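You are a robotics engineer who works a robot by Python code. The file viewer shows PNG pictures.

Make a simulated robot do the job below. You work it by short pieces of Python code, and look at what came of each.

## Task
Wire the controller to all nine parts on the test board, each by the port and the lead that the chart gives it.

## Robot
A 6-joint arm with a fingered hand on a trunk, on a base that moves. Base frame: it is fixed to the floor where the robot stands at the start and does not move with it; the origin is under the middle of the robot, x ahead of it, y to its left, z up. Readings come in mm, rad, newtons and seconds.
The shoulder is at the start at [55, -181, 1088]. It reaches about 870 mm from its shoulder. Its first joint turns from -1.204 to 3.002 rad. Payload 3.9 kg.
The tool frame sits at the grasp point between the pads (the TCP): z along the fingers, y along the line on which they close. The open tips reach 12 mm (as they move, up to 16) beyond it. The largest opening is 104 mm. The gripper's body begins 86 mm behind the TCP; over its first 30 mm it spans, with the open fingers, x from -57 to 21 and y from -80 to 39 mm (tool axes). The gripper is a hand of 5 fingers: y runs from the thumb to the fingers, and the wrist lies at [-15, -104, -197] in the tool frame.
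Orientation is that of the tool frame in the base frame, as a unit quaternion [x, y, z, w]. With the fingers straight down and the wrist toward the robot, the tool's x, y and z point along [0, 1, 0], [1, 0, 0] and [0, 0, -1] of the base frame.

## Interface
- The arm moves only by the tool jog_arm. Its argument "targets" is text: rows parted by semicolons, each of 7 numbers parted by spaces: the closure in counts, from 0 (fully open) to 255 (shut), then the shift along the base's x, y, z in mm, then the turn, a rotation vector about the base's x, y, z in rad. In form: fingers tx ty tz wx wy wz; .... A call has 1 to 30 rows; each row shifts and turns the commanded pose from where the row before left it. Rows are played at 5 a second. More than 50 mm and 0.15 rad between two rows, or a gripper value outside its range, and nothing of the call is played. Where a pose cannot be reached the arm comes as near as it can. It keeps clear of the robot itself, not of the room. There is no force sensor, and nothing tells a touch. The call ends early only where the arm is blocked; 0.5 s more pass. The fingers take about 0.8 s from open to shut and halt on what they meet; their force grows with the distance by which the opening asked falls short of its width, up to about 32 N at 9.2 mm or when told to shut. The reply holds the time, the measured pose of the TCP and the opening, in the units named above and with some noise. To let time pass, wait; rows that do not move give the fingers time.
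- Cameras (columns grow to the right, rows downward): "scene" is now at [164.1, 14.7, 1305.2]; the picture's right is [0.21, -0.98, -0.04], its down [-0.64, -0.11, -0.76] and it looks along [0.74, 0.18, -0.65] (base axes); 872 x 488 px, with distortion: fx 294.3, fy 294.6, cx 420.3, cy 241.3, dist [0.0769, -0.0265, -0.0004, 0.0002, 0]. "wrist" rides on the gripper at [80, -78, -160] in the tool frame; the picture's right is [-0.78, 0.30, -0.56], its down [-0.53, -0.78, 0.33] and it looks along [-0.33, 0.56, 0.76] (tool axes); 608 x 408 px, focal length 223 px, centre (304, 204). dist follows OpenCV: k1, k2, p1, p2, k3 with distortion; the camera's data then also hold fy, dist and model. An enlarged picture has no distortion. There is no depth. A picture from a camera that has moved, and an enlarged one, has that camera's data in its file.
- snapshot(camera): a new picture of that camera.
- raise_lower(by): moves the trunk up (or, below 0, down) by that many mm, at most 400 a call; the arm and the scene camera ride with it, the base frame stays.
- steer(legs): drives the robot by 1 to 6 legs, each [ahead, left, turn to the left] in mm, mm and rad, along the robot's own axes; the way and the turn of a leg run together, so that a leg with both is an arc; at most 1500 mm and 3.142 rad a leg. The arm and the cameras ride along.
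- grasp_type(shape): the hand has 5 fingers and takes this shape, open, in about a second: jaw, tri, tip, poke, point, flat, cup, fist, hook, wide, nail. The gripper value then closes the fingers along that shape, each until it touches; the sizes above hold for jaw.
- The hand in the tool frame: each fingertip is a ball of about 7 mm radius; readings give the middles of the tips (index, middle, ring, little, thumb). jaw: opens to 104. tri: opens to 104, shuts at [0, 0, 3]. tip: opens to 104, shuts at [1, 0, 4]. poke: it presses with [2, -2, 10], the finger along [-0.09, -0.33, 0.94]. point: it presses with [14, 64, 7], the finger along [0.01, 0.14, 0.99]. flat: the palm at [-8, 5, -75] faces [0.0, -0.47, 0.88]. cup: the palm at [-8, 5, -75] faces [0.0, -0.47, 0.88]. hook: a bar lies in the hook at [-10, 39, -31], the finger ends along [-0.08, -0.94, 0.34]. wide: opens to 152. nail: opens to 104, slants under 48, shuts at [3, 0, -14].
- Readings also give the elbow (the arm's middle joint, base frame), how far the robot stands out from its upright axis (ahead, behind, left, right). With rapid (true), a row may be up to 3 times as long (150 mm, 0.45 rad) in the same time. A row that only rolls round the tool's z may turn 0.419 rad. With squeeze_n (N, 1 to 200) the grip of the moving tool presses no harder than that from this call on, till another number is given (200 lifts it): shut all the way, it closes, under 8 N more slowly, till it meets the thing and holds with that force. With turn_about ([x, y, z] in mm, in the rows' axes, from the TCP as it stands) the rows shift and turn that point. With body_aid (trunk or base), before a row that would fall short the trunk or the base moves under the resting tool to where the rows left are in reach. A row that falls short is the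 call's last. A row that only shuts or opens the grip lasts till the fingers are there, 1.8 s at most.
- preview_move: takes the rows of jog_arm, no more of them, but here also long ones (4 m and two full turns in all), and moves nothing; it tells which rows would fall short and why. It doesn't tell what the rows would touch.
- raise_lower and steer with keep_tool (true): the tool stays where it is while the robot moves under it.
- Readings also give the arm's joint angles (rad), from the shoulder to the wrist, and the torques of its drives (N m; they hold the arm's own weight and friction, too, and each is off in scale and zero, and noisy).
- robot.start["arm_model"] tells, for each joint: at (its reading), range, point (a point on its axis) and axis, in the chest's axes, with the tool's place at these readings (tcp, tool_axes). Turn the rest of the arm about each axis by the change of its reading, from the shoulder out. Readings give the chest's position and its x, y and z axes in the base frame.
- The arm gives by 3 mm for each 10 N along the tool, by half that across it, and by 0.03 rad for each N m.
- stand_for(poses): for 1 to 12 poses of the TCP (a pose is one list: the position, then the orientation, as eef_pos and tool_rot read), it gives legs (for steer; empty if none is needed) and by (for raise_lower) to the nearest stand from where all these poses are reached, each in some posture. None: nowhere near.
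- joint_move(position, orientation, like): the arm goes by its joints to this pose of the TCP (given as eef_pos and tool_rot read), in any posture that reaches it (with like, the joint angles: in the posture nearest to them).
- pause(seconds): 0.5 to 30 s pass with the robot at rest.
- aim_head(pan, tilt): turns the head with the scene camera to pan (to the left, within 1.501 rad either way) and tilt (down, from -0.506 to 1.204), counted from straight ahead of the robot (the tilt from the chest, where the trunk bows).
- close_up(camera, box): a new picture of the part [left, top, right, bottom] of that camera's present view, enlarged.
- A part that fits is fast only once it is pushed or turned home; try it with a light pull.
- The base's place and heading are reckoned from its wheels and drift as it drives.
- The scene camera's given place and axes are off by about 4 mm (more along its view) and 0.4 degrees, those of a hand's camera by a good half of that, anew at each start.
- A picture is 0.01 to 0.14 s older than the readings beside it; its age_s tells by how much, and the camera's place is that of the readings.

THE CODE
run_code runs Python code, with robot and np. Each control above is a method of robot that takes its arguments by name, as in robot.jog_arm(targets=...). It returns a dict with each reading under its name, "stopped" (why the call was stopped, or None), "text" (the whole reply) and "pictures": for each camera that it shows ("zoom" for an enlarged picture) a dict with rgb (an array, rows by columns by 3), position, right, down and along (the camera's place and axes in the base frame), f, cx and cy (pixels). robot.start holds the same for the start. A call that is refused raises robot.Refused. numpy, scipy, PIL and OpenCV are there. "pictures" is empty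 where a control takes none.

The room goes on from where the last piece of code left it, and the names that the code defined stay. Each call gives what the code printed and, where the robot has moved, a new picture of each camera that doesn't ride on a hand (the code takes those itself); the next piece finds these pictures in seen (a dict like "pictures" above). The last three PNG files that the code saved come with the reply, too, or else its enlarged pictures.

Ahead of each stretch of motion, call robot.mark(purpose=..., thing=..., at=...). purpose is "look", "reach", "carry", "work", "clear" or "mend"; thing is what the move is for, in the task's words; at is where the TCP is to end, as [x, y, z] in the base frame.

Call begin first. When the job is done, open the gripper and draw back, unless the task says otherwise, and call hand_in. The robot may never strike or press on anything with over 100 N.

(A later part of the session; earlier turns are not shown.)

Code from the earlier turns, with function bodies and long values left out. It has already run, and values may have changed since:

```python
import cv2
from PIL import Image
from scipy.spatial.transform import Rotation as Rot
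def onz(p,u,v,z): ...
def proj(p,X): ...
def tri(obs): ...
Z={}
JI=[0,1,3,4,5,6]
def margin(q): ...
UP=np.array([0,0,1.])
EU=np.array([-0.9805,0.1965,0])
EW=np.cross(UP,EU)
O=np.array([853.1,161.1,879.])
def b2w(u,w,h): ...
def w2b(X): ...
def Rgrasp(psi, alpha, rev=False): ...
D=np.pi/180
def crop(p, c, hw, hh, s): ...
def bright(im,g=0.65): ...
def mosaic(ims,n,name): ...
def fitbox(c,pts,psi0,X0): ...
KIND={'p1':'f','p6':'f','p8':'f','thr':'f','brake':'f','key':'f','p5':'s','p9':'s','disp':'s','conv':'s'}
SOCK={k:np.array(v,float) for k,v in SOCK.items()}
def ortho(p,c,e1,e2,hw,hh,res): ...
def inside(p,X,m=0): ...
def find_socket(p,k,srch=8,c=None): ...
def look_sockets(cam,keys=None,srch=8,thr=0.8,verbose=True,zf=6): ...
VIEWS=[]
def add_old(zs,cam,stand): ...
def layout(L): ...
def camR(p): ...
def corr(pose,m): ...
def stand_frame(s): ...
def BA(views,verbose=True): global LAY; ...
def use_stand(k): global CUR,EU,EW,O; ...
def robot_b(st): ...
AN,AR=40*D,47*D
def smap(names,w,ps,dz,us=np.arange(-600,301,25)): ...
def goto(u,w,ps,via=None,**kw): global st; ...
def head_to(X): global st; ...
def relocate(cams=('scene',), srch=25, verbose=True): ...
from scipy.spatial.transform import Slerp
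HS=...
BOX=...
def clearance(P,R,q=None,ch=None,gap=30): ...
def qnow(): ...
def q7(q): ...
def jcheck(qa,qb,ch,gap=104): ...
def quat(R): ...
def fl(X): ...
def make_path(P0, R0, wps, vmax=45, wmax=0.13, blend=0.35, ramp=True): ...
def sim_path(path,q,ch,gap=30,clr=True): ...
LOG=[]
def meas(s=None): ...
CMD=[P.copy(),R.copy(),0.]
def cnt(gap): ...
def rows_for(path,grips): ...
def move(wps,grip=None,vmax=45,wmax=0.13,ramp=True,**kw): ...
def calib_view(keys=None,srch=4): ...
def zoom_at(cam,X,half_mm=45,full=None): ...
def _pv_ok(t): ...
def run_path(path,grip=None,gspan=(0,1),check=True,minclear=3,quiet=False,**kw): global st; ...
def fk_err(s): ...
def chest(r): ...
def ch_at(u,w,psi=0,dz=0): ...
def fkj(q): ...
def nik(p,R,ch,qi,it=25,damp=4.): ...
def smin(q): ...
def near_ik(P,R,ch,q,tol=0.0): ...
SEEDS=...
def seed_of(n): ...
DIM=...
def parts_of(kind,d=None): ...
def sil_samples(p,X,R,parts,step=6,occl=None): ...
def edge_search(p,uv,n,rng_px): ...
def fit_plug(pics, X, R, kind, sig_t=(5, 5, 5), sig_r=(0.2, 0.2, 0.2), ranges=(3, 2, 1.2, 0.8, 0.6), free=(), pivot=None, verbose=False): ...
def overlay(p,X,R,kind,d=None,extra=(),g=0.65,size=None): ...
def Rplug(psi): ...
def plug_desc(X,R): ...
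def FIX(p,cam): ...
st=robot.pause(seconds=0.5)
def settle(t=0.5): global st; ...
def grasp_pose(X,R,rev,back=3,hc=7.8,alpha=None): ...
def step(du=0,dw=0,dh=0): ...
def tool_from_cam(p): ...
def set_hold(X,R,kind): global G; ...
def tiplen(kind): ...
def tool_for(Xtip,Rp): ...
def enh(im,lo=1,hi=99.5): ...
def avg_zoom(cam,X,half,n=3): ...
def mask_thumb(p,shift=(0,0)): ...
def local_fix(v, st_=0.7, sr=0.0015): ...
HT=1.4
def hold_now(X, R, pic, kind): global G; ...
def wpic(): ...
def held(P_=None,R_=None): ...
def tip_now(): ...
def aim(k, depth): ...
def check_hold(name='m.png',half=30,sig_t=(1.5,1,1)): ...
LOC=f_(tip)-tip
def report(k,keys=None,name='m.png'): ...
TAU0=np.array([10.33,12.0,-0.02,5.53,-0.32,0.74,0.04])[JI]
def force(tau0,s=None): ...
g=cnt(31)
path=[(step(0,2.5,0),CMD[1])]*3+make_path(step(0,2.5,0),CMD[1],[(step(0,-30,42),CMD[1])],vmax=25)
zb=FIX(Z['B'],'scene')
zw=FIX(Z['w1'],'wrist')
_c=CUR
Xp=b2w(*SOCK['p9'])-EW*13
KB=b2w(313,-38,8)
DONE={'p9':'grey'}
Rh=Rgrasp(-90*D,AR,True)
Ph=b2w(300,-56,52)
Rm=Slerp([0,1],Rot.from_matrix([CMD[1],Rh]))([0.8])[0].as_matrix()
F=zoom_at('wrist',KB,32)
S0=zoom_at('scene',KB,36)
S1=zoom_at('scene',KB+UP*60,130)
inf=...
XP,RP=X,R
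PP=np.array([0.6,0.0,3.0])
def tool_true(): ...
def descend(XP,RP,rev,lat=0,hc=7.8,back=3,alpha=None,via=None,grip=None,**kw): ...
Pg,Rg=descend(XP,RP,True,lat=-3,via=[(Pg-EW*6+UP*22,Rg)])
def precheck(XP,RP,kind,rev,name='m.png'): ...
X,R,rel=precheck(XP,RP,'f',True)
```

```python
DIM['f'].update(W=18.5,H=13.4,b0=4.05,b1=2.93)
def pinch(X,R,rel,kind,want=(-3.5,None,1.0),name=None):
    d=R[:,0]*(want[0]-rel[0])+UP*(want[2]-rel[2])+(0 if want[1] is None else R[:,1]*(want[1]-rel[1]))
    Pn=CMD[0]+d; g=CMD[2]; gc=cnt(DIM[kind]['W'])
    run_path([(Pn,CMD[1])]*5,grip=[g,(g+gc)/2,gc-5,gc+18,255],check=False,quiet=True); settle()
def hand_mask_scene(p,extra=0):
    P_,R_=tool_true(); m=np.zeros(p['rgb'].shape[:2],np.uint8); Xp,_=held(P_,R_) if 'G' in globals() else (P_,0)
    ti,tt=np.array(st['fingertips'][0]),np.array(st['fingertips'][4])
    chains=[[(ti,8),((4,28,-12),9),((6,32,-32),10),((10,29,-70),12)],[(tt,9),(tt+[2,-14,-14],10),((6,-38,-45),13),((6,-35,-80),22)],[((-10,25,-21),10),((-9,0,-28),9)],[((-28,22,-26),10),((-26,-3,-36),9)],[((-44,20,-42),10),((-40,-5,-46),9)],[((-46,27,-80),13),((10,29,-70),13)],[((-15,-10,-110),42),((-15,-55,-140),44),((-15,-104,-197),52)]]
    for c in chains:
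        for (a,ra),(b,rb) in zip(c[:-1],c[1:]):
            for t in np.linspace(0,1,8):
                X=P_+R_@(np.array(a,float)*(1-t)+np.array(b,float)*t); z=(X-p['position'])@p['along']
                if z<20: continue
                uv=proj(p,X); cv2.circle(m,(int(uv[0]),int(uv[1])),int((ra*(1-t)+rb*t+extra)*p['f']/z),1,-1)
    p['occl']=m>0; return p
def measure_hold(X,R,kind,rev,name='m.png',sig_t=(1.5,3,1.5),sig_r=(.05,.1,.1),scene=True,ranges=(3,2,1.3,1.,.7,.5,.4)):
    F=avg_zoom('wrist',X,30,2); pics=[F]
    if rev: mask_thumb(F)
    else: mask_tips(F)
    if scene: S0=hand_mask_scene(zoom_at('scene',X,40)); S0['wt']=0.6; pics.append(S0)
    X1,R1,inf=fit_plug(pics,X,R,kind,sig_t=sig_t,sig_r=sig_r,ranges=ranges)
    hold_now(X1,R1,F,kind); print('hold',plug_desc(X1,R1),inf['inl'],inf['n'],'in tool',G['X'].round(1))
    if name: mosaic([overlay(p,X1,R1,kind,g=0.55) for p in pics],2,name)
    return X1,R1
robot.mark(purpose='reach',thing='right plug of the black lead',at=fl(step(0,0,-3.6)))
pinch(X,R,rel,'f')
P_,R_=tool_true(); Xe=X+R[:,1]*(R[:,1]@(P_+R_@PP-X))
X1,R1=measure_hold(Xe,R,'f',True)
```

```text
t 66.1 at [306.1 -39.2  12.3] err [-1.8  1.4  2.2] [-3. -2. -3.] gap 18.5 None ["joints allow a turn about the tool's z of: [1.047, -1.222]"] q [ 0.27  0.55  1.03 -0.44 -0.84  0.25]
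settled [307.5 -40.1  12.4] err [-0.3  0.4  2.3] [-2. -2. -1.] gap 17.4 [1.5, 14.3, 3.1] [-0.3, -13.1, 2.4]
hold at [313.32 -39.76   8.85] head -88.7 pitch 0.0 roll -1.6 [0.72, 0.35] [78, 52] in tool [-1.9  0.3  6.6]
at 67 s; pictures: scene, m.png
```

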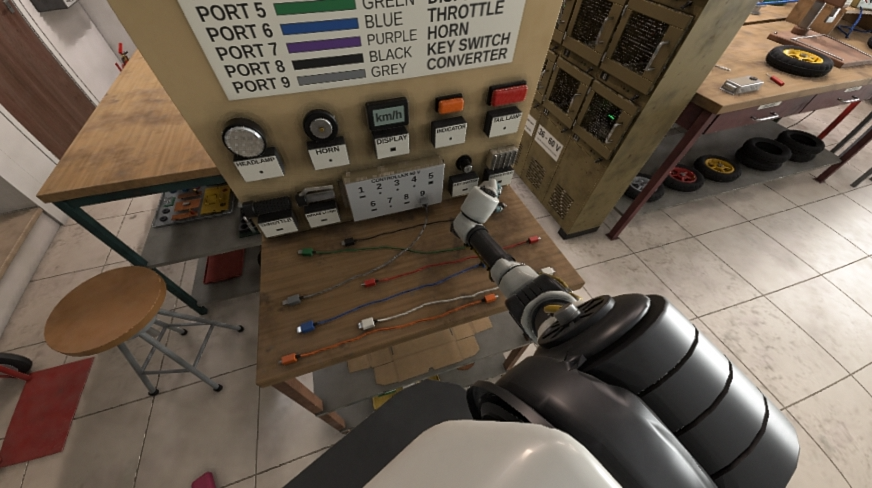

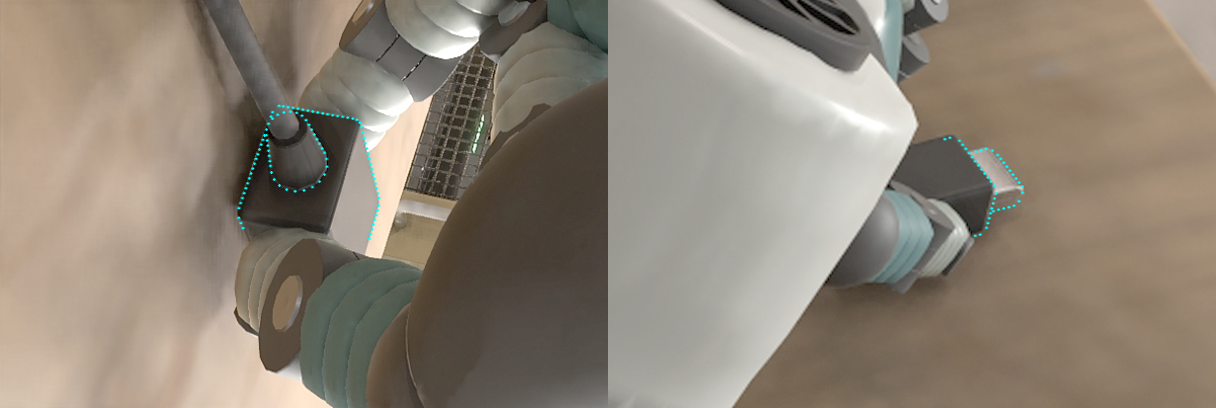

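```python
def slerp(Ra,Rb,t): return Slerp([0,1],Rot.from_matrix([Ra,Rb]))([t])[0].as_matrix()
def survey(k,rev,name='m.png',sig_t=(0.5,1,1),sig_r=(.05,.2,.06),update=True,ranges=(2,1.3,1.,.7,.5,.4),scene=False,keep=False):
    # plug nose against socket k, from the wrist view (and the sockets in that same view)
    global LOC,LASTV
    F=avg_zoom('wrist',held()[0]+(0 if rev else 8)*held()[1][:,0],30,2); (mask_thumb if rev else mask_tips)(F)
    X,R=held(*tool_from_cam(F))
    X1,R1,inf=fit_plug([F],X,R,G['kind'],sig_t=sig_t,sig_r=sig_r,ranges=ranges)
    c=SOCK[k]; keys=sorted([q for q in SOCK if q not in DONE],key=lambda q:np.linalg.norm(SOCK[q]-c))[:10]
    v=look_sockets('wrist',keys=keys,srch=3,thr=0.92,verbose=False); f_,Rd,info=local_fix(v,1.0,0.002); LASTV=v
    if keep and len(v['obs'])>=3: v['stand']=CUR; VIEWS.append(v)
    tip=X1+R1[:,0]*tiplen(G['kind']); LOC=f_(tip)-tip; e=w2b(f_(tip))-c
    print('slip',inf['x'][:3].round(1),(inf['x'][3:6]/D).round(1),inf['inl'],'|',plug_desc(X1,R1))
    print('NOSE',e.round(2),'local shift',np.array([LOC@EU,LOC@EW,LOC[2]]).round(1),list(v['obs']),None if info is None else round(info[1],2))
    if update: hold_now(X1,R1,F,G['kind'])
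    if name:
        im=overlay(F,X1,R1,G['kind'],g=0.55); mosaic([im,v['pic']['rgb']],2,name)
    return e,R1
def carry_to(k,via,off=5,**kw):
    Pt,Rt=tool_for(b2w(*SOCK[k])-EW*off,Rplug(0))
    wps=[(p,slerp(CMD[1],Rt,t)) for p,t in via]+[(Pt-EW*22,Rt),(Pt,Rt)]
    path=make_path(CMD[0],CMD[1],wps[:-1]+[(Pt-EW*6,Rt)],wmax=0.125)+[(Pt-EW*2.5,Rt),(Pt,Rt)]
    run_path(path,**kw); settle()
robot.mark(purpose='carry',thing='black plug to the key switch',at=fl(tool_for(b2w(*SOCK['key']),Rplug(0))[0]))
carry_to('key',[(step(-14,-16,28),0.08)])
e,R1=survey('key',True,keep=True)
```

```text
sim True 17 margin 0.85 dq 0.41 clear 18 ('mcp4', 'lowR2') q [ 0.16  1.    1.2   1.85 -0.89 -2.15]
t 71.2 at [213.7 -21.6  67.8] err [ 1.5 -0.5  1.4] [-2. -0. -2.] gap 17.2 None ["joints allow a turn about the tool's z of: [0.873, -1.571]"] q [ 0.15  1.01  1.21  1.86 -0.88 -2.15]
settled [213.6 -21.8  67.7] err [ 1.4 -0.6  1.3] [-2. -0. -2.] gap 17.2 [1.5, 14.3, 3.1] [-0.2, -13.5, 1.0]
slip [-0.  -0.1 -0.2] [-0.3 -1.5 -1.4] [0.73] | at [212.48 -13.48  64.42] head -1.7 pitch 1.9 roll -0.4
NOSE [ 0.14 -3.89  1.38] local shift [-1.1 -0.5 -0.4] ['p2', 'p7', 'p3', 'p4', 'ind'] 0.12
at 72 s; pictures: scene, m.png
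```

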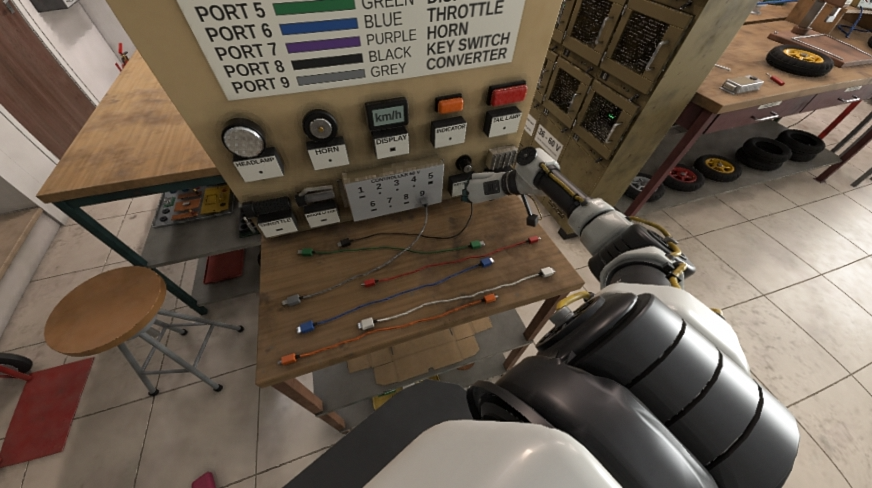

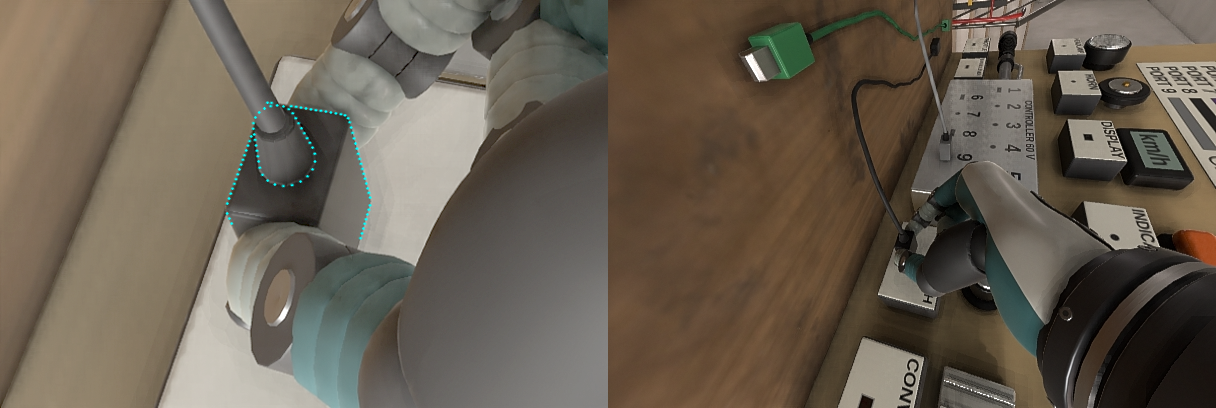

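```python
def correct(e,R1,depth,rot=True):
    # commanded pose after turning the plug square about its nose and shifting the nose to the axis at that depth
    X,R=held(); tip=X+R[:,0]*tiplen(G['kind']); P_,R_=tool_true()
    Rd=Rplug(0)@R1.T if rot else np.eye(3)
    if G['kind']=='r' and rot:
        ax=np.cross(R1[:,0],EW); Rd=Rot.from_rotvec(ax).as_matrix()
    Pn=tip+Rd@(P_-tip)-e[0]*EU+(depth-e[1])*EW-e[2]*UP
    return CMD[0]+(Pn-P_),Rd@CMD[1]
def enter(k,e,R1,depth=4.5,rot=True):
    global TAU0
    TAU0=np.array(st['joint torques'])[JI]
    d0=min(e[1]+1.5,-2.0); Pa,Ra=correct(e,R1,d0,rot)
    path=[(Pa,Ra)]+[(Pa+EW*(depth-d0)*t,Ra) for t in(0.2,0.45,0.72,1.0)]
    run_path(path,check=False,quiet=True); settle(); print('force',force(TAU0))
def push(d):
    n=int(np.ceil(abs(d)/2.6)); run_path([(step(0,d*(i+1)/n,0),CMD[1]) for i in range(n)],check=False,quiet=True); settle(); F=force(TAU0); print('force',F); return F
robot.mark(purpose='work',thing='black plug into the key switch',at=fl(step(0,13,-1.4)))
enter('key',e,R1)
e,R1=survey('key',True,sig_t=(1,1,1),update=False)
```

```text
t 72.9 at [212.9 -16.4  65.6] err [-0.  -3.7 -0.3] [-2. -5. -4.] gap 17.3 None ["joints allow a turn about the tool's z of: [1.047, -1.396]"] q [ 0.26  0.97  1.1   1.8  -1.   -2.17]
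settled [212.9 -16.4  65.5] err [-0.  -3.7 -0.4] [-2. -5. -4.] gap 17.4 [1.5, 14.3, 3.1] [-0.2, -13.5, 1.0]
force [-1.4  4.3 -1.4]
slip [-0.1 -0.  -0.1] [-0.1 -0.6 -0.1] [0.72] | at [211.89  -8.51  63.03] head -0.2 pitch 0.4 roll 0.2
NOSE [-0.63  2.66  0.02] local shift [-0.7  1.1  0.2] ['p2', 'p7', 'p3', 'p4', 'ind'] 0.17
at 73 s; pictures: scene, m.png
```

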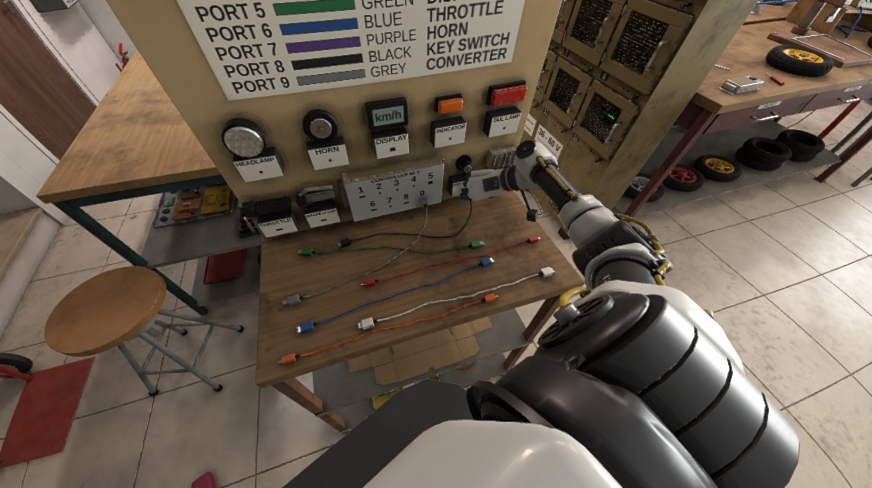

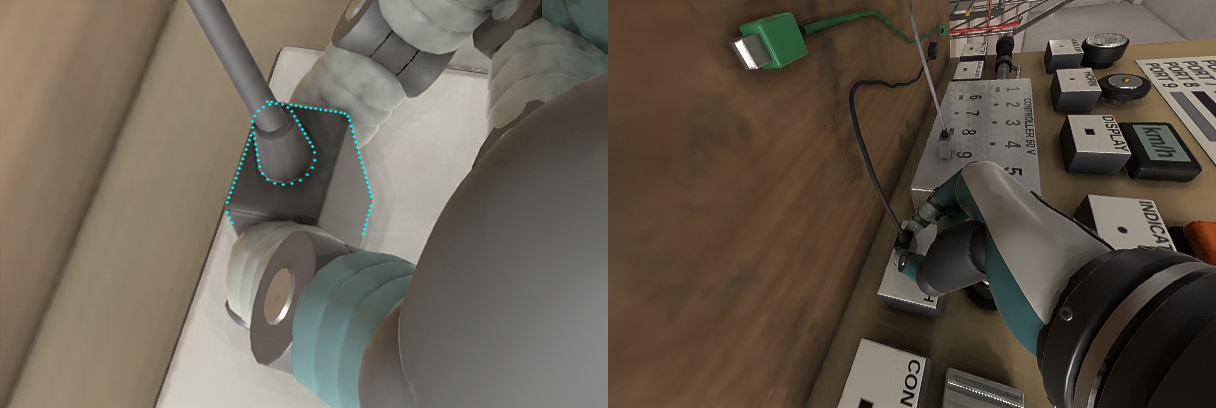

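```python
def home(k,rev,e,extra=5.5,pull=-3.5):
    F=push(DIM[G['kind']]['nl']-e[1]+extra)
    e1,_=survey(k,rev,sig_t=(1.5,1,1),update=False,name=None)
    if e1[1]<DIM[G['kind']]['nl']-1.2: print('NOT HOME'); return e1,False
    d=(F[1]-pull)/1.6; F=push(-d)
    e2,_=survey(k,rev,sig_t=(1.5,1,1),update=False)
    return e2,(e2[1]>DIM[G['kind']]['nl']-1.5 and F[1]<-1)
e2,ok=home('key',True,e); print(ok)
```

```text
t 74.6 at [212.6  -7.3  66.4] err [-0.3 -6.5  0.5] [ 2. -6.  0.] gap 17.8 None ["joints allow a turn about the tool's z of: [1.222, -1.396]"] q [ 0.35  0.93  1.02  1.75 -1.05 -2.19]
settled [212.7  -7.4  66.6] err [-0.2 -6.6  0.7] [ 3. -5. -0.] gap 17.8 [1.4, 12.3, 2.6] [0.6, -13.3, 1.3]
force [-1.3 12.4 -2.2]
slip [-1.   0.  -0.6] [ 1.9 -1.  -0.2] [0.71] | at [211.99  -1.39  61.96] head -0.2 pitch 0.7 roll 2.2
NOSE [-0.16  9.98 -0.07] local shift [-0.3  1.3  1. ] ['p2', 'p7', 'p3', 'p4', 'ind'] 0.33
t 76.2 at [213.2  -9.5  65.1] err [ 0.3  1.2 -0.8] [-0. -4.  1.] gap 17.6 None ["joints allow a turn about the tool's z of: [1.047, -1.396]"] q [ 0.3   0.95  1.06  1.78 -1.02 -2.18]
settled [213.2  -9.5  65. ] err [ 0.3  1.2 -0.9] [-0. -5. -2.] gap 17.6 [1.4, 12.3, 2.6] [-0.3, -12.7, 0.6]
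force [-2.4 -2.4 -1.9]
slip [ 0.2 -0.3  0.3] [ 0.5 -1.8 -0.3] [0.74] | at [213.19  -0.94  63.38] head -0.3 pitch 1.7 roll 0.8
NOSE [0.12 9.5  0.18] local shift [-1.3  0.4 -0.5] ['p2', 'p7', 'p3', 'p4', 'ind'] 0.22
True
at 77 s; pictures: scene, m.png
```

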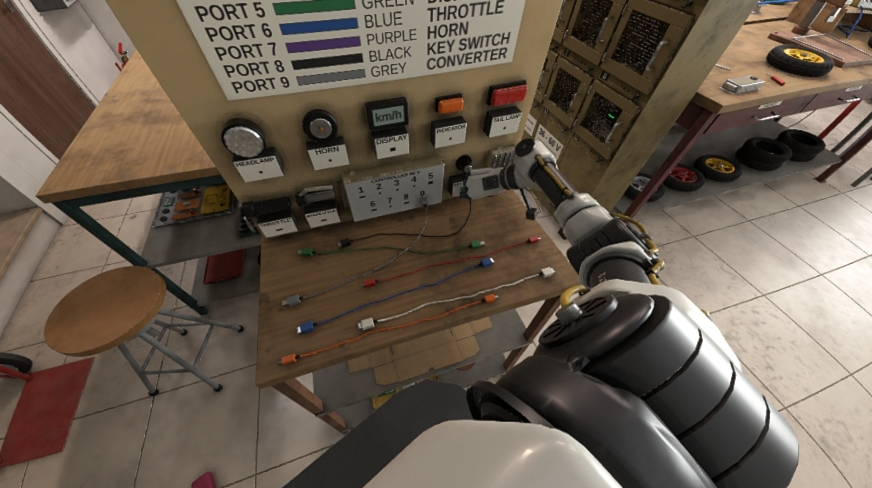

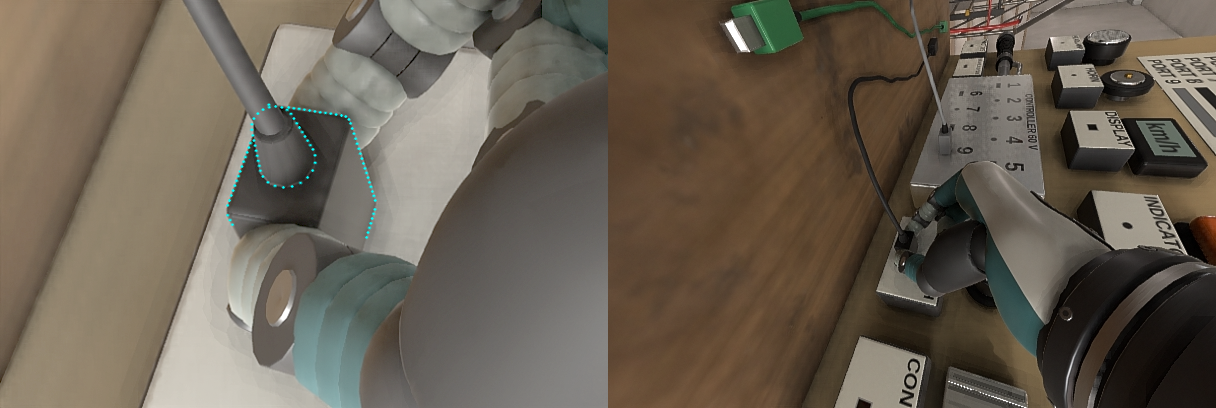

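```python
def release(k,colour,rev,out=(0,-30,42),gap=None):
    kind=KIND[k]; g=cnt(gap or DIM[kind]['W']+12); gc=cnt(DIM[kind]['W'])
    robot.mark(purpose='clear',thing='%s plug in %s'%(colour,NAME[k]),at=fl(step(*out)))
    path=[(step(0,1.5,0),CMD[1])]*3+make_path(step(0,1.5,0),CMD[1],[(step(*out),CMD[1])],vmax=25)
    run_path(path,grip=[gc+14,gc-10,g]+[g]*(len(path)-3),check=False,quiet=True); settle()
    DONE[k]=colour; c=SOCK[k]; BOX['pl_'+k]=((c[0]-9,c[0]+9),(c[1]-37,c[1]),(c[2]-7,c[2]+7))
    Xp=b2w(*c)-EW*13; F=zoom_at('wrist',Xp,35); return overlay(F,Xp,Rplug(0),kind,g=0.55)
NAME={'head':'the headlamp','horn':'the horn','disp':'the display','ind':'the indicator','tail':'the tail lamp','thr':'the throttle','brake':'the brake lever','key':'the key switch','conv':'the converter'}
for i in range(1,10): NAME['p%d'%i]='port %d'%i
_rp=run_path
def run_path(path,grip=None,gspan=(0,1),check=True,minclear=3,quiet=False,**kw):
    global st
    n=len(path);g0=CMD[2];g1=g0 if grip is None else grip
    if np.ndim(g1): grips=list(g1)
    else: grips=[g0+(g1-g0)*np.clip(((i+1)/n-gspan[0])/(gspan[1]-gspan[0]),0,1) for i in range(n)]
    if check:
        s=sim_path(path,qnow(),chest(st),30)
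        sm=min(smin(q) for q in s['Q'])
        if not quiet: print('sim',s['ok'],s['n'],'margin',round(s['margin'],2),'dq',round(s['dq'],2),'smin',round(sm),'clear',round(s['clear'][0]),s['clear'][1:],'q',s['Q'][-1].round(2))
        if not s['ok'] or s['clear'][0]<minclear or s['Q'][:,1].max()>1.28 or sm<SMIN: raise RuntimeError('path check failed %s %s\n%s'%(s['done'],s['clear'],s['Q'].round(2)))
        pv=robot.preview_move(targets='; '.join(rows_for(path[:30],grips[:30])[0]))['text']
        if not _pv_ok(pv): raise RuntimeError('preview: '+pv)
    for i in range(0,n,30):
        rows,P,R=rows_for(path[i:i+30],grips[i:i+30])
        st=robot.jog_arm(targets='; '.join(rows),**kw); CMD[:]=[P,R,grips[min(i+29,n-1)]]; LOG.append(st)
        Pm,Rm=meas(); e=Pm-P
        extra=[l for l in st['text'].split('\n') if not l.startswith('joints allow') and l.split(':')[0] not in('time_s','eef_pos','tool_rot','finger_gap','shape','fingertips','joint angles','joint torques','elbow','trunk travel left (down, up)','robot x, y, heading','stands out','chest position','chest axes','head pan, tilt')]
        if st['stopped'] or extra: print('!!',st['stopped'],extra)
        if not quiet: print('t',st['time_s'],'q',qnow().round(2))
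        if st['stopped'] or np.linalg.norm(e)>14: raise RuntimeError('stopped or far off %s'%e)
    return st
SMIN=20
def sfull(): return FIX(robot.snapshot(camera='scene')['pictures']['scene'],'scene')
def locate(px,psi,kind,full=None,span=25):
    # plug lying on the table, from the head camera; px = rough pixel of its body
    full=full or sfull(); X0=onz(full,px[0],px[1],879+HT+6.7); S0=zoom_at('scene',X0,40,full); best=None
    for dp in (0,-span,span):
        X,R,inf=fit_plug([S0],X0,Rplug((psi+dp)*D),kind,sig_t=(8,8,0.01),sig_r=(.002,.002,.5),ranges=(6,4,3,2,1.2,.8,.6))
        if best is None or inf['inl'][0]>best[2]: best=(X,R,inf['inl'][0])
    print('located',plug_desc(best[0],best[1]),best[2]); return best[0],best[1],overlay(S0,best[0],best[1],kind,g=0.55)
im1=release('key','black',True)
XP,RP,im2=locate((344,243),100,'f')
mosaic([im1,im2],2,'m.png')
```

```text
settled [212.6 -41.3 107.7] err [-0.3 -0.6 -0.2] [ 2. -6.  0.] gap 31.0 [-0.7, 22.2, 3.6] [-0.5, -22.8, 2.8]
located at [-170.38  -39.53    8.1 ] head 97.7 pitch 0.0 roll -0.0 0.89
at 80 s; pictures: scene, m.png
```

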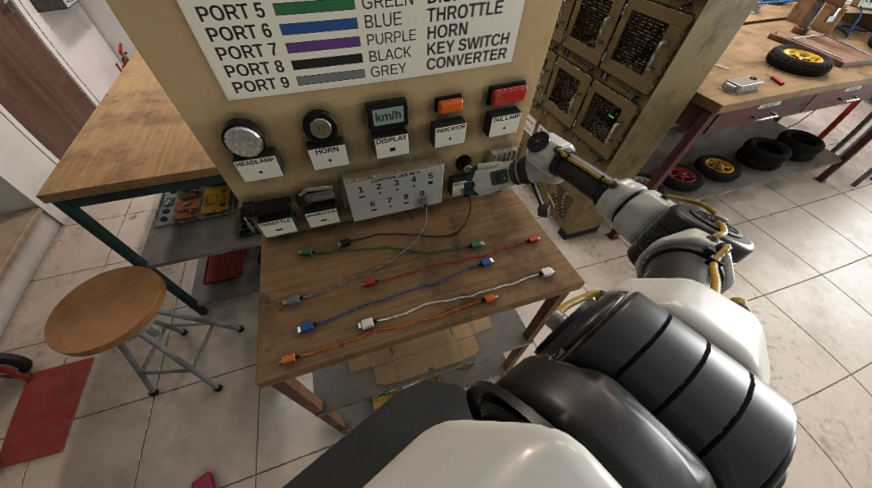

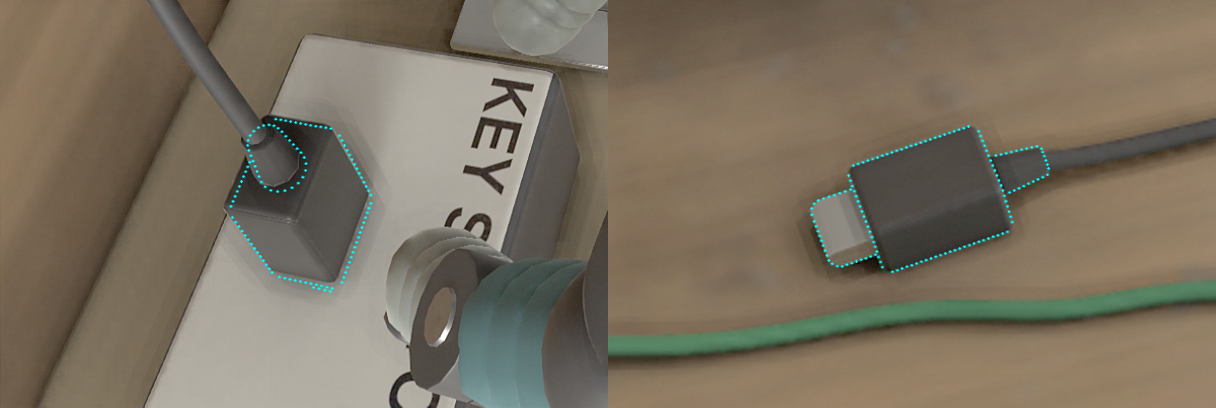

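```python
S0=zoom_at('scene',XP,40)
print('green cord',[w2b(onz(S0,u-608+132,v+40,879+HT+2)).round(1) for u,v in [(700,343),(820,326),(940,311),(1060,308)]])
def tilt(R,axis,ang): return Rot.from_rotvec(np.array(axis)*ang).as_matrix()@R
def gpose(X,psi,rev,alpha=None,roll=0,back=3.5,lat=0,hc=7.8,Rp=None):
    Rg=Rgrasp(psi,alpha or (AR if rev else AN),rev); Rg=tilt(Rg,Rplug(psi)[:,0],roll)
    Rp=Rplug(psi) if Rp is None else Rp
    c=X-back*Rp[:,0]+lat*Rp[:,1]; c[2]=879+HT+hc
    return c-Rg@PP,Rg
Pg,Rg=gpose(XP,89*D,False,roll=-4*D,lat=3,hc=8.6,Rp=RP)
print([ (round(c[0],1),)+c[1:] for c in clearance(Pg,Rg,gap=28)[:8]], w2b(Pg+Rg@np.array([0,21,3])),w2b(Pg+Rg@np.array([0,-21,3])))
Ph=Pg+UP*45-EW*16
for via,t in [((60,-140,170),0.45),((60,-150,150),0.5)]:
    pa=make_path(CMD[0],CMD[1],[(b2w(*via),slerp(CMD[1],Rg,t)),(Ph+UP*30+EU*30-EW*15,slerp(CMD[1],Rg,0.95)),(Ph,Rg)]); s=sim_path(pa,qnow(),chest(st)); print(s['ok'],s['n'],s['dq'],s['margin'],s['clear'],min(smin(q) for q in s['Q']),s['Q'][:,1].max())
```

```text
green cord [array([-214. ,  -57.6,    3.4]), array([-191.6,  -60.4,    3.4]), array([-169.1,  -63.8,    3.4]), array([-146.9,  -70.1,    3.4])]
[(np.float64(-0.2), 'ttip', 'table'), (np.float64(2.7), 'itip', 'table'), (np.float64(5.0), 'ring', 'table'), (np.float64(6.1), 'mcp1', 'ctrl'), (np.float64(6.8), 'lit', 'table'), (np.float64(7.0), 'mcp4', 'ctrl'), (np.float64(11.4), 'pip', 'ctrl'), (np.float64(12.9), 'mid', 'table')] [-165.686  -21.064   11.08 ] [-166.417  -62.955    8.15 ]
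False 18 0.2563111467034198 0.4046712381600708 (np.float64(35.59539664939503), 'ttip', 'pl_key') 13.097121558963432 1.5609308724747488
False 18 0.3652303626012201 0.15647329433607382 (np.float64(34.50795655046538), 'ttip', 'pl_key') 10.01213938933738 1.63202504396871
at 80 s; pictures: 392_zoom.png
```

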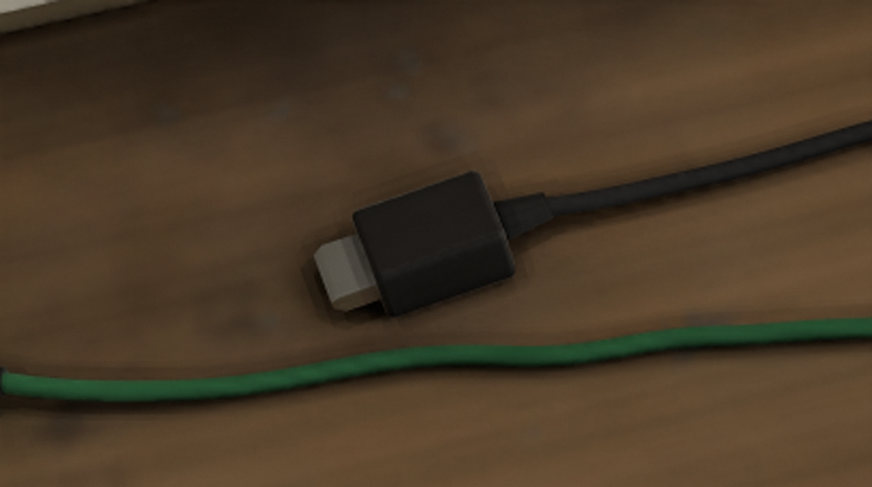

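```python
def clearance(P,R,q=None,ch=None,gap=30):
    names=list(HS)+['itip','ttip']; C=np.array([HS[n][0] for n in HS]+[(0,gap/2+7,3),(0,-gap/2-7,3)],float); r=np.array([HS[n][1] for n in HS]+[7,7],float)
    X=P+C@R.T
    if q is not None:
        J=ch[0]+fkj(q)[2]@ch[1].T; w5=J[4]-61.7*(ch[1]@fkj(q)[3][4])
        X=np.vstack([X,[J[2]+(w5-J[2])*t for t in(0,.33,.66,1)],(J[1]+J[2])/2]); r=np.r_[r,58,50,45,48,62]; names=names+['elbow','fore','fore','w5','upper']
    b=(X-O)@np.stack([EU,EW,UP],1); bn=list(BOX); B=np.array([BOX[k] for k in bn],float)
    d=np.linalg.norm(np.maximum(np.maximum(B[None,:,:,0]-b[:,None],b[:,None]-B[None,:,:,1]),0),axis=2)-r[:,None]
    idx=np.argsort(d,axis=None)[:8]; return [(float(d.flat[i]),names[i//len(bn)],bn[i%len(bn)]) for i in idx]
def fkw(q,ch):
    a,B,_,_=fkj(q); return ch[0]+ch[1]@a,ch[1]@B
def make_jpath(wps,seeds=None,start=None,vmax=45,wmax=0.135,jmax=0.26,blend=0.45):
    ch=chest(st); P0,R0,qs=(CMD[0],CMD[1],qnow()) if start is None else start
    Q=[nik(P0,R0,ch,qs,60)[0]]
    for i,(P,R) in enumerate(wps):
        sd=Q[-1] if not seeds or seeds[i] is None else np.array(SEEDS[seeds[i]])
        q,e=nik(P,R,ch,sd,80)
        if e>0.5: raise RuntimeError('no ik for waypoint %d'%i)
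        Q.append(q)
    Q=np.array(Q)
    def cost(qa,qb):
        (Pa,Ra),(Pb,Rb)=fkw(qa,ch),fkw(qb,ch); return max(np.linalg.norm(Pb-Pa)/vmax,np.linalg.norm(cv2.Rodrigues(Rb@Ra.T)[0])/wmax,np.abs(qb-qa).max()/jmax)
    L=[cost(Q[i],Q[i+1]) for i in range(len(Q)-1)]; pts=[Q[0]]
    for i in range(1,len(Q)-1):
        h=blend*min(L[i-1],L[i],7); a=Q[i]+(Q[i-1]-Q[i])*h/L[i-1]; b=Q[i]+(Q[i+1]-Q[i])*h/L[i]
        pts+=list(np.linspace(pts[-1],a,10)[1:])+[(1-t)**2*a+2*t*(1-t)*Q[i]+t*t*b for t in np.linspace(0,1,8)[1:]]
    pts+=list(np.linspace(pts[-1],Q[-1],10)[1:]); pts=np.array(pts)
    S=np.r_[0,np.cumsum([cost(pts[i],pts[i+1])+1e-6 for i in range(len(pts)-1)])]; n=1
    while True:
        v=np.minimum(np.minimum(np.arange(1,n+1)/2.5,np.arange(n,0,-1)/3.0),1)
        if v.sum()>=S[-1]: break
        n+=1
    path=[fkw(np.array([np.interp(s,S,pts[:,k]) for k in range(6)]),ch) for s in np.cumsum(v)/v.sum()*S[-1]]
    path[-1]=(np.array(wps[-1][0],float),wps[-1][1]); return path
def show_path(pa):
    s=sim_path(pa,qnow(),chest(st)); print('ok',s['ok'],'n',s['n'],'dq',round(s['dq'],2),'margin',round(s['margin'],2),s['clear'],'smin',round(min(smin(q) for q in s['Q'])),'j2max',s['Q'][:,1].max().round(2))
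    print(np.array([np.r_[w2b(P),w2b(P+R@np.array([80,-78,-160.]))] for P,R in pa[::2]]).round().T)
Pg,Rg=gpose(XP,89*D,False,roll=-4*D,lat=1.5,hc=8.6,back=5.5,Rp=RP)
Ph=Pg+UP*42-EW*14
pa=make_jpath([(Ph,Rg)],['Np']); show_path(pa)
```

```text
ok True n 17 dq 0.17 margin 0.52 (-6.587023099010207, 'mcp4', 'pl_p9') smin 48 j2max 1.18
[[ 207.  174.  130.   79.   24.  -32.  -87. -138. -162.]
 [ -43.  -53.  -62.  -67.  -68.  -67.  -63.  -57.  -54.]
 [  99.   61.   29.    8.   -1.    2.   16.   39.   54.]
 [ 286.  240.  182.  120.   57.   -3.  -57. -103. -122.]
 [-212. -219. -221. -215. -203. -187. -170. -153. -145.]
 [ 157.  139.  129.  128.  137.  153.  176.  206.  222.]]
at 80 s; pictures: none, as the robot has not moved
```

```python
def path_score(pa,need=22,soft=True):
    s=sim_path(pa,qnow(),chest(st),clr=False)
    if not s['ok'] or s['margin']<0.04 or s['Q'][:,1].max()>1.25: return None
    if min(smin(q) for q in s['Q'])<25: return None
    ch=chest(st); cl=np.array([clearance(P,R,q,ch)[0][0] for (P,R),q in zip(pa,s['Q'][1:])])
    c0=clearance(CMD[0],CMD[1],qnow(),ch)[0][0]; n=len(pa); i=np.arange(n)
    req=np.minimum(np.minimum(c0-2+3*i,cl[-1]-2+3*(n-1-i)),need)
    return float((cl-req).min())
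def plan_transit(P,R,seed,hs=(0,120,150,190,240),ws=(None,-100,-140,-190),need=22,hmin=0,last=None):
    ch=chest(st); qa=nik(CMD[0],CMD[1],ch,qnow())[0]; qb,e=nik(P,R,ch,np.array(SEEDS[seed]),80)
    if e>0.5 or margin(qb)<0.03: raise RuntimeError('goal out of reach %s %s'%(qb,e))
    best=None; ha,hb=w2b(CMD[0])[2],w2b(P)[2]
    for ts in ((0.5,),(0.3,0.75)):
        for h in hs:
            for w in ws:
                wps=[]
                for t in ts:
                    Pm,Rm=fkw(qa*(1-t)+qb*t,ch); b=w2b(Pm); bl=w2b(CMD[0]*(1-t)+P*t)
                    wps.append((b2w(bl[0],bl[1] if w is None else min(w,bl[1]),max(h,bl[2])),Rm))
                try: pa=make_jpath(wps+[(P,R)]+(last or []))
                except RuntimeError: continue
                if best and len(pa)>=len(best[0]): continue
                n=len(pa); hh=np.array([w2b(p)[2] for p,_ in pa]); i=np.arange(n)
                if (hh<np.minimum(np.minimum(ha-3+6*i,hh[-1]-3+6*(n-1-i)),hmin)).any(): continue
                sc=path_score(pa,need)
                if sc is not None and sc>=0: best=(pa,ts,h,w)
        if best: break
    if best is None: raise RuntimeError('no transit found')
    print('transit',len(best[0]),best[1:]); return best[0]
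pa=plan_transit(Ph,Rg,'Np',hmin=110); show_path(pa)
robot.mark(purpose='reach',thing='left plug of the black lead',at=fl(Ph))
run_path(pa,grip=cnt(26)); settle()
F=zoom_at('wrist',XP,40); S1=zoom_at('scene',XP+UP*50+EU*30,110)
mosaic([overlay(F,XP,RP,'f',g=0.5),wpic()['rgb'],bright(S1['rgb'][40:448,132:740])],2,'m.png')
```

```text
Traceback (most recent call last):
  File "code60", line 31, in <module>
    pa=plan_transit(Ph,Rg,'Np',hmin=110); show_path(pa)
  File "code60", line 29, in plan_transit
    if best is None: raise RuntimeError('no transit found')
                     ^^^^^^^^^^^^^^^^^^^^^^^^^^^^^^^^^^^^^^
RuntimeError: no transit found
at 80 s; pictures: none, as the robot has not moved
```

```python
ch=chest(st); qa=nik(CMD[0],CMD[1],ch,qnow())[0]; qb,e=nik(Ph,Rg,ch,np.array(SEEDS['Np']),80); print(qa,qb)
for t,b in [(0.5,(25,-80,150)),(0.4,(20,-70,150)),(0.35,(0,-70,150))]:
    Pm,Rm=fkw(qa*(1-t)+qb*t,ch); print(nik(b2w(*b),Rm,ch,qa,80))
    try:
        pa=make_jpath([(b2w(*b),Rm),(Ph,Rg)]); show_path(pa)
    except RuntimeError as e: print(e)
```

```text
[ 0.019  1.178  1.358  2.009 -0.831 -2.064] [ 0.288  0.118  1.57   0.439 -0.94   0.516]
(array([ 0.126,  0.88 ,  1.866,  1.181, -0.986, -0.314]), np.float64(0.0001349518939140735))
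ok True n 17 dq 0.24 margin 0.52 (7.622479061153459, 'mcp4', 'ctrl') smin 48 j2max 1.18
[[ 202.  154.  103.   58.   21.  -14.  -60. -123. -162.]
 [ -44.  -57.  -69.  -74.  -70.  -60.  -53.  -52.  -54.]
 [ 105.   99.  107.  119.  121.  110.   84.   61.   54.]
 [ 283.  227.  162.  102.   54.   13.  -33.  -89. -122.]
 [-211. -218. -221. -219. -208. -190. -169. -152. -145.]
 [ 164.  182.  213.  242.  255.  253.  238.  225.  222.]]
(array([ 0.174,  0.827,  1.846,  1.162, -1.034, -0.53 ]), np.float64(0.04077869379429439))
ok True n 17 dq 0.26 margin 0.52 (4.628348013990205, 'mcp4', 'ctrl') smin 48 j2max 1.18
[[ 199.  138.   74.   29.   -5.  -38.  -80. -132. -162.]
 [ -44.  -57.  -66.  -65.  -60.  -53.  -50.  -52.  -54.]
 [ 105.   99.  113.  125.  122.  100.   78.   60.   54.]
 [ 281.  213.  135.   73.   27.  -12.  -53.  -98. -122.]
 [-211. -216. -218. -214. -202. -184. -167. -151. -145.]
 [ 164.  183.  219.  244.  252.  242.  232.  224.  222.]]
(array([ 0.199,  0.746,  1.871,  1.084, -1.086, -0.606]), np.float64(0.024072557376007424))
ok True n 18 dq 0.25 margin 0.52 (5.818753026717083, 'mcp4', 'ctrl') smin 48 j2max 1.18
[[ 197.  125.   55.    9.  -21.  -47.  -79. -117. -154.]
 [ -44.  -58.  -67.  -66.  -61.  -55.  -52.  -52.  -54.]
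 [ 103.   95.  110.  126.  125.  105.   86.   68.   56.]
 [ 280.  205.  120.   55.   12.  -20.  -53.  -87. -116.]
 [-211. -216. -219. -217. -208. -192. -175. -159. -147.]
 [ 162.  178.  213.  240.  249.  242.  235.  228.  223.]]
at 80 s; pictures: none, as the robot has not moved
```

```python
def eval_path(pa,need,hmin,q=None,ch=None,P0=None):
    ch=ch or chest(st); q=qnow() if q is None else q; P0=(CMD[0],CMD[1]) if P0 is None else P0
    c0=clearance(P0[0],P0[1],q,ch)[0][0]; cl=[];pen=0;Q=[q]
    for i,(P,R) in enumerate(pa):
        qn,e=nik(P,R,ch,Q[-1],10)
        if e>0.5: return 500-i,None
        pen+=40*max(0,0.07-margin(qn))+25*max(0,qn[1]-max(1.15,q[1]+0.02))+0.15*max(0,36-smin(qn))+10*max(0,np.abs(qn-Q[-1]).max()-0.3)
        Q.append(qn); cl.append(clearance(P,R,qn,ch)[0][0])
    cl=np.array(cl);n=len(pa);i=np.arange(n); hh=np.array([p[2]-879 for p,_ in pa]); h0=P0[0][2]-879
    pen+=0.3*np.maximum(np.minimum(np.minimum(c0-2+3*i,cl[-1]-2+3*(n-1-i)),need)-cl,0).sum()
    da=np.array([np.linalg.norm((p-P0[0])[:2]) for p,_ in pa]); db=np.array([np.linalg.norm((p-pa[-1][0])[:2]) for p,_ in pa])
    pen+=0.05*np.maximum(np.minimum(np.minimum(h0+0.7*da,hh[-1]+0.7*db),hmin)-3-hh,0).sum()
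    return pen,np.array(Q)
def plan_transit(P,R,seed,need=22,hmin=110,iters=160,first=None,last=None,extra=None):
    ch=chest(st); qb,e=nik(P,R,ch,np.array(SEEDS[seed]),80)
    if e>0.5 or margin(qb)<0.03: raise RuntimeError('goal out of reach %s %s'%(qb,e))
    A=(first[-1] if first else (CMD[0],CMD[1])); a,b=w2b(A[0]),w2b(P)
    qa=nik(A[0],A[1],ch,qnow(),60)[0]; rng=np.random.default_rng(0)
    rv=Rot.from_matrix(R@A[1].T).as_rotvec(); ang=np.linalg.norm(rv)
    Rj=fkw((qa+qb)/2,ch)[1]; Rhalf=Rot.from_rotvec(rv/2).as_matrix()@A[1]
    if ang>2 and np.linalg.norm(Rot.from_matrix(Rj@Rhalf.T).as_rotvec())>1.6: rv=rv*(1-2*np.pi/ang)
    def build(x):
        wps=list(first or [])
        for j in range(2):
            y=x[7*j:7*j+7]; wps.append((b2w(*y[:3]),Rot.from_rotvec(y[4:7]).as_matrix()@Rot.from_rotvec(rv*np.clip(y[3],0,1)).as_matrix()@A[1]))
        return make_path(CMD[0],CMD[1],wps+[(P,R)]+list(last or []),vmax=46,wmax=0.138,blend=0.5),wps
    def cost(x):
        pa,wps=build(x); pen,Q=eval_path(pa,need,hmin)
        if Q is not None and not last and np.abs(Q[-1]-qb).max()>0.2: pen+=100
        if extra and Q is not None: pen+=extra(pa)
        ln=np.linalg.norm(np.diff([CMD[0]]+[p for p,_ in pa],axis=0),axis=1).sum()
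        return pen*3+len(pa)*0.5+ln/80+np.abs(x[[4,5,6,11,12,13]]).sum(),pen,pa
    x=np.concatenate([np.r_[a*(1-t)+b*t,t,0,0,0] for t in(0.3,0.72)]); 
    if np.linalg.norm((a-b)[:2])>60:
        for j in(0,7): x[j+2]=max(x[j+2],hmin+10); x[j+1]=min(x[j+1],-75)
    best=cost(x); sg=np.tile([35,25,25,0.12,.06,.06,.06],2)
    for it in range(iters):
        if best[1]<0.02 and it>40: break
        y=x+sg*rng.normal(size=14)*(rng.random(14)<0.35)*(1.5 if best[1]>20 else 0.8); c=cost(y)
        if c[0]<best[0]: best=c;x=y
    print('transit rows',len(best[2]),'penalty',round(best[1],2),x[[0,1,2,3,7,8,9,10]].round(1))
    if best[1]>3: show_path(best[2]); raise RuntimeError('no good transit')
    return best[2]
pa=plan_transit(Ph,Rg,'Np'); show_path(pa)
robot.mark(purpose='reach',thing='left plug of the black lead',at=fl(Ph))
run_path(pa,grip=cnt(26)); settle()
F=zoom_at('wrist',XP,40); S1=zoom_at('scene',XP+UP*50+EU*30,110)
mosaic([overlay(F,XP,RP,'f',g=0.5),wpic()['rgb'],bright(S1['rgb'][40:448,132:740])],2,'m.png')
```

```text
transit rows 17 penalty 0.0 [ 43.7 -69.8 128.9   0.4 -64.7 -83.6 144.6   0.8]
ok True n 17 dq 0.28 margin 0.52 (18.362671578357222, 'mcp1', 'ctrl') smin 45 j2max 1.19
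[[ 202.  153.   99.   51.    8.  -28.  -70. -130. -162.]
 [ -43.  -51.  -60.  -68.  -74.  -79.  -79.  -64.  -54.]
 [ 109.  115.  122.  128.  134.  139.  132.   84.   54.]
 [ 281.  215.  145.   84.   34.   -5.  -43.  -95. -122.]
 [-212. -223. -229. -228. -220. -205. -186. -159. -145.]
 [ 165.  185.  209.  235.  262.  286.  294.  251.  222.]]
sim True 17 margin 0.52 dq 0.28 smin 45 clear 18 ('mcp1', 'ctrl') q [ 0.29  0.12  1.57  0.44 -0.94  0.52]
t 83.6 q [ 0.29  0.13  1.57  0.44 -0.94  0.51]
settled [-164.9  -54.5   55. ] err [-2.5 -0.   1.1] [ 0.  2. -1.] gap 26.0 [0.9, 20.2, 4.0] [0.6, -20.9, 2.9]
at 84 s; pictures: scene, m.png
```

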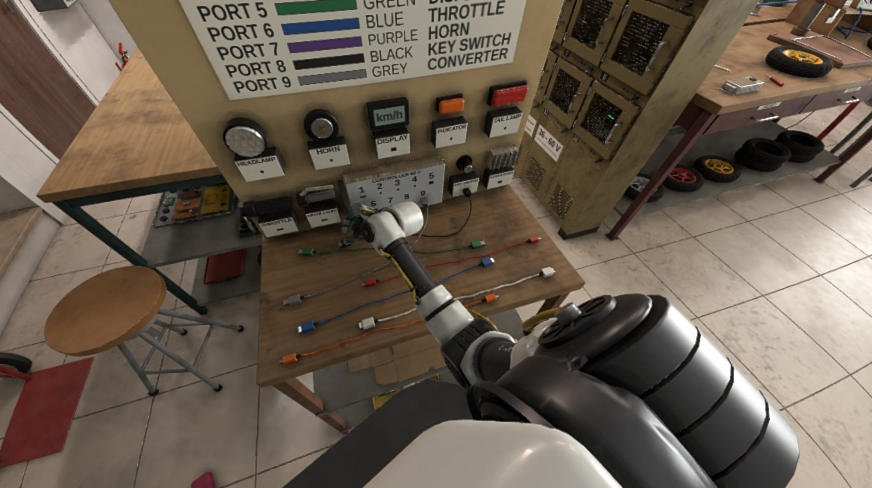

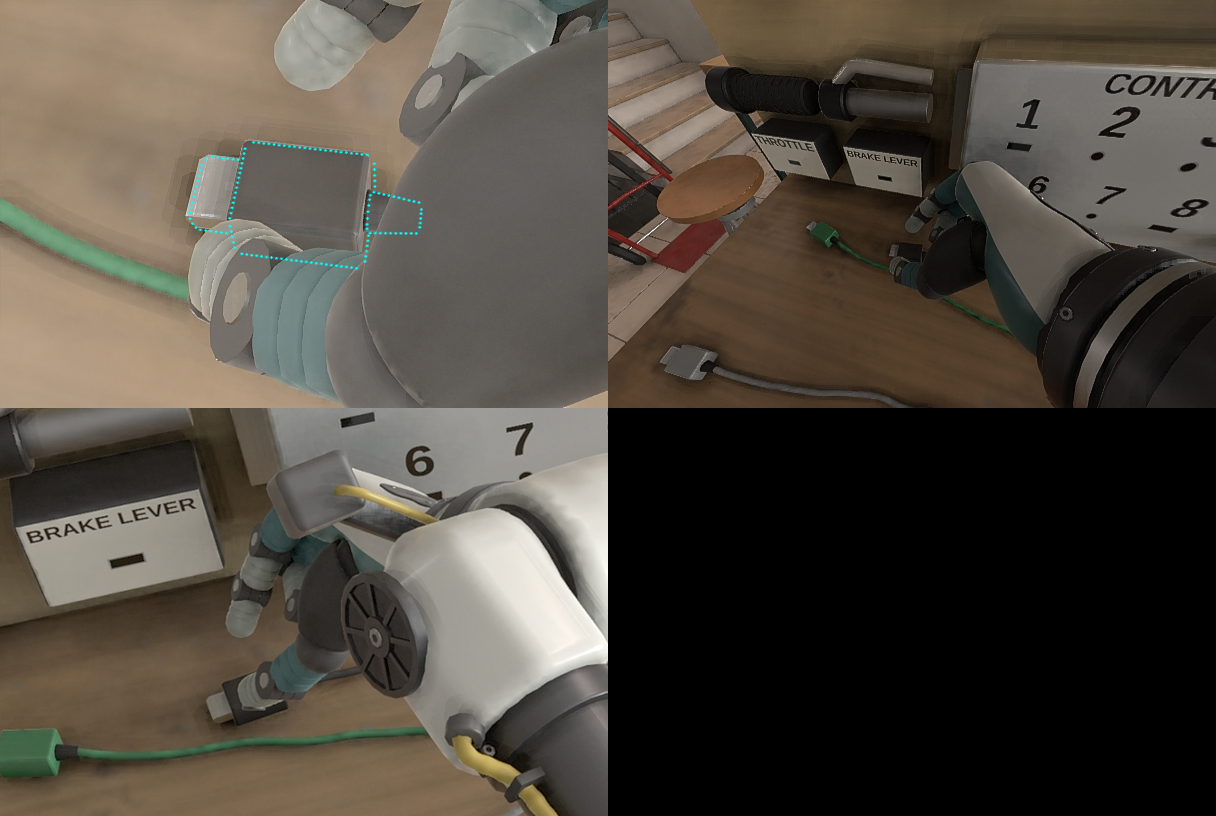

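```python
def mask_tips(p,extra=1.5):
    # natural lean: the thumb (nearer to the camera) hides part of the plug
    P_,R_=tool_from_cam(p); tt=np.array(st['fingertips'][4]); d=tt-np.array([0.3,-13.1,2.2])
    Rc=camR(p); Xc=Rc.T@(R_@d); z=((P_+R_@tt)-p['position'])@p['along']
    mask_thumb(p,(Xc[0]/z,Xc[1]/z)); return p
P_,R_=tool_true(); e=P_-CMD[0]; print('true-cmd',np.array([e@EU,e@EW,e[2]]))
TAU0=np.array(st['joint torques'])[JI]
robot.mark(purpose='reach',thing='left plug of the black lead',at=fl(Pg))
move([(Pg+UP*20-EW*1,Rg),(Pg+UP*3.0,Rg)],vmax=12,minclear=0); settle(); print('force',force(TAU0))
def precheck(XP,RP,kind,rev,name='m.png'):
    F=mask_tips(zoom_at('wrist',XP,32)); S0=hand_mask_scene(zoom_at('scene',XP,40)); S0['wt']=0.6
    X,R,inf=fit_plug([F] if rev else [F,S0],XP,RP,kind,sig_t=(1,2,1.5) if rev else (2,2,0.7),sig_r=(.005,.005,.08),ranges=(2.5,1.5,1,.6,.5))
    P_,R_=tool_from_cam(F); tips=[(P_+R_@np.array(t),7) for t in (st['fingertips'][0],st['fingertips'][4])]
    rel=[R.T@(t[0]-X) for t in tips]; print(plug_desc(X,R),inf['inl'],'tips rel. to plug',np.round(rel,1).tolist(),'pinch',(R.T@(P_+R_@PP-X)).round(1))
    if name: mosaic([overlay(F,X,R,kind,None,tips,g=0.55),overlay(S0,X,R,kind,None,tips,g=0.55)],2,name)
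    return X,R,R.T@(P_+R_@PP-X)
X,R,rel=precheck(XP,RP,'f',False)
Image.fromarray(bright(zoom_at('scene',XP+UP*40+EU*30,70)['rgb'])).save('s0.png')
```

```text
true-cmd [-2.738  1.039  0.267]
sim True 6 margin 0.53 dq 0.05 smin 75 clear 4 ('mcp1', 'ctrl') q [ 0.33  0.12  1.39  0.5  -0.82  0.43]
t 85.6 q [ 0.32  0.13  1.4   0.5  -0.82  0.43]
settled [-162.9  -40.3   15.6] err [-0.5  0.2  0.7] [-0.  4.  1.] gap 26.0 [0.9, 20.2, 4.0] [0.6, -20.9, 2.9]
force [0.3 0.  0.4]
at [-171.76  -38.99    7.73] head 97.7 pitch 0.1 roll -0.0 [0.84, 0.36] tips rel. to plug [[-8.2, -19.4, 6.7], [-3.0, 21.4, 4.7]] pinch [-6.   0.7  6. ]
at 86 s; pictures: scene, m.png, s0.png
```

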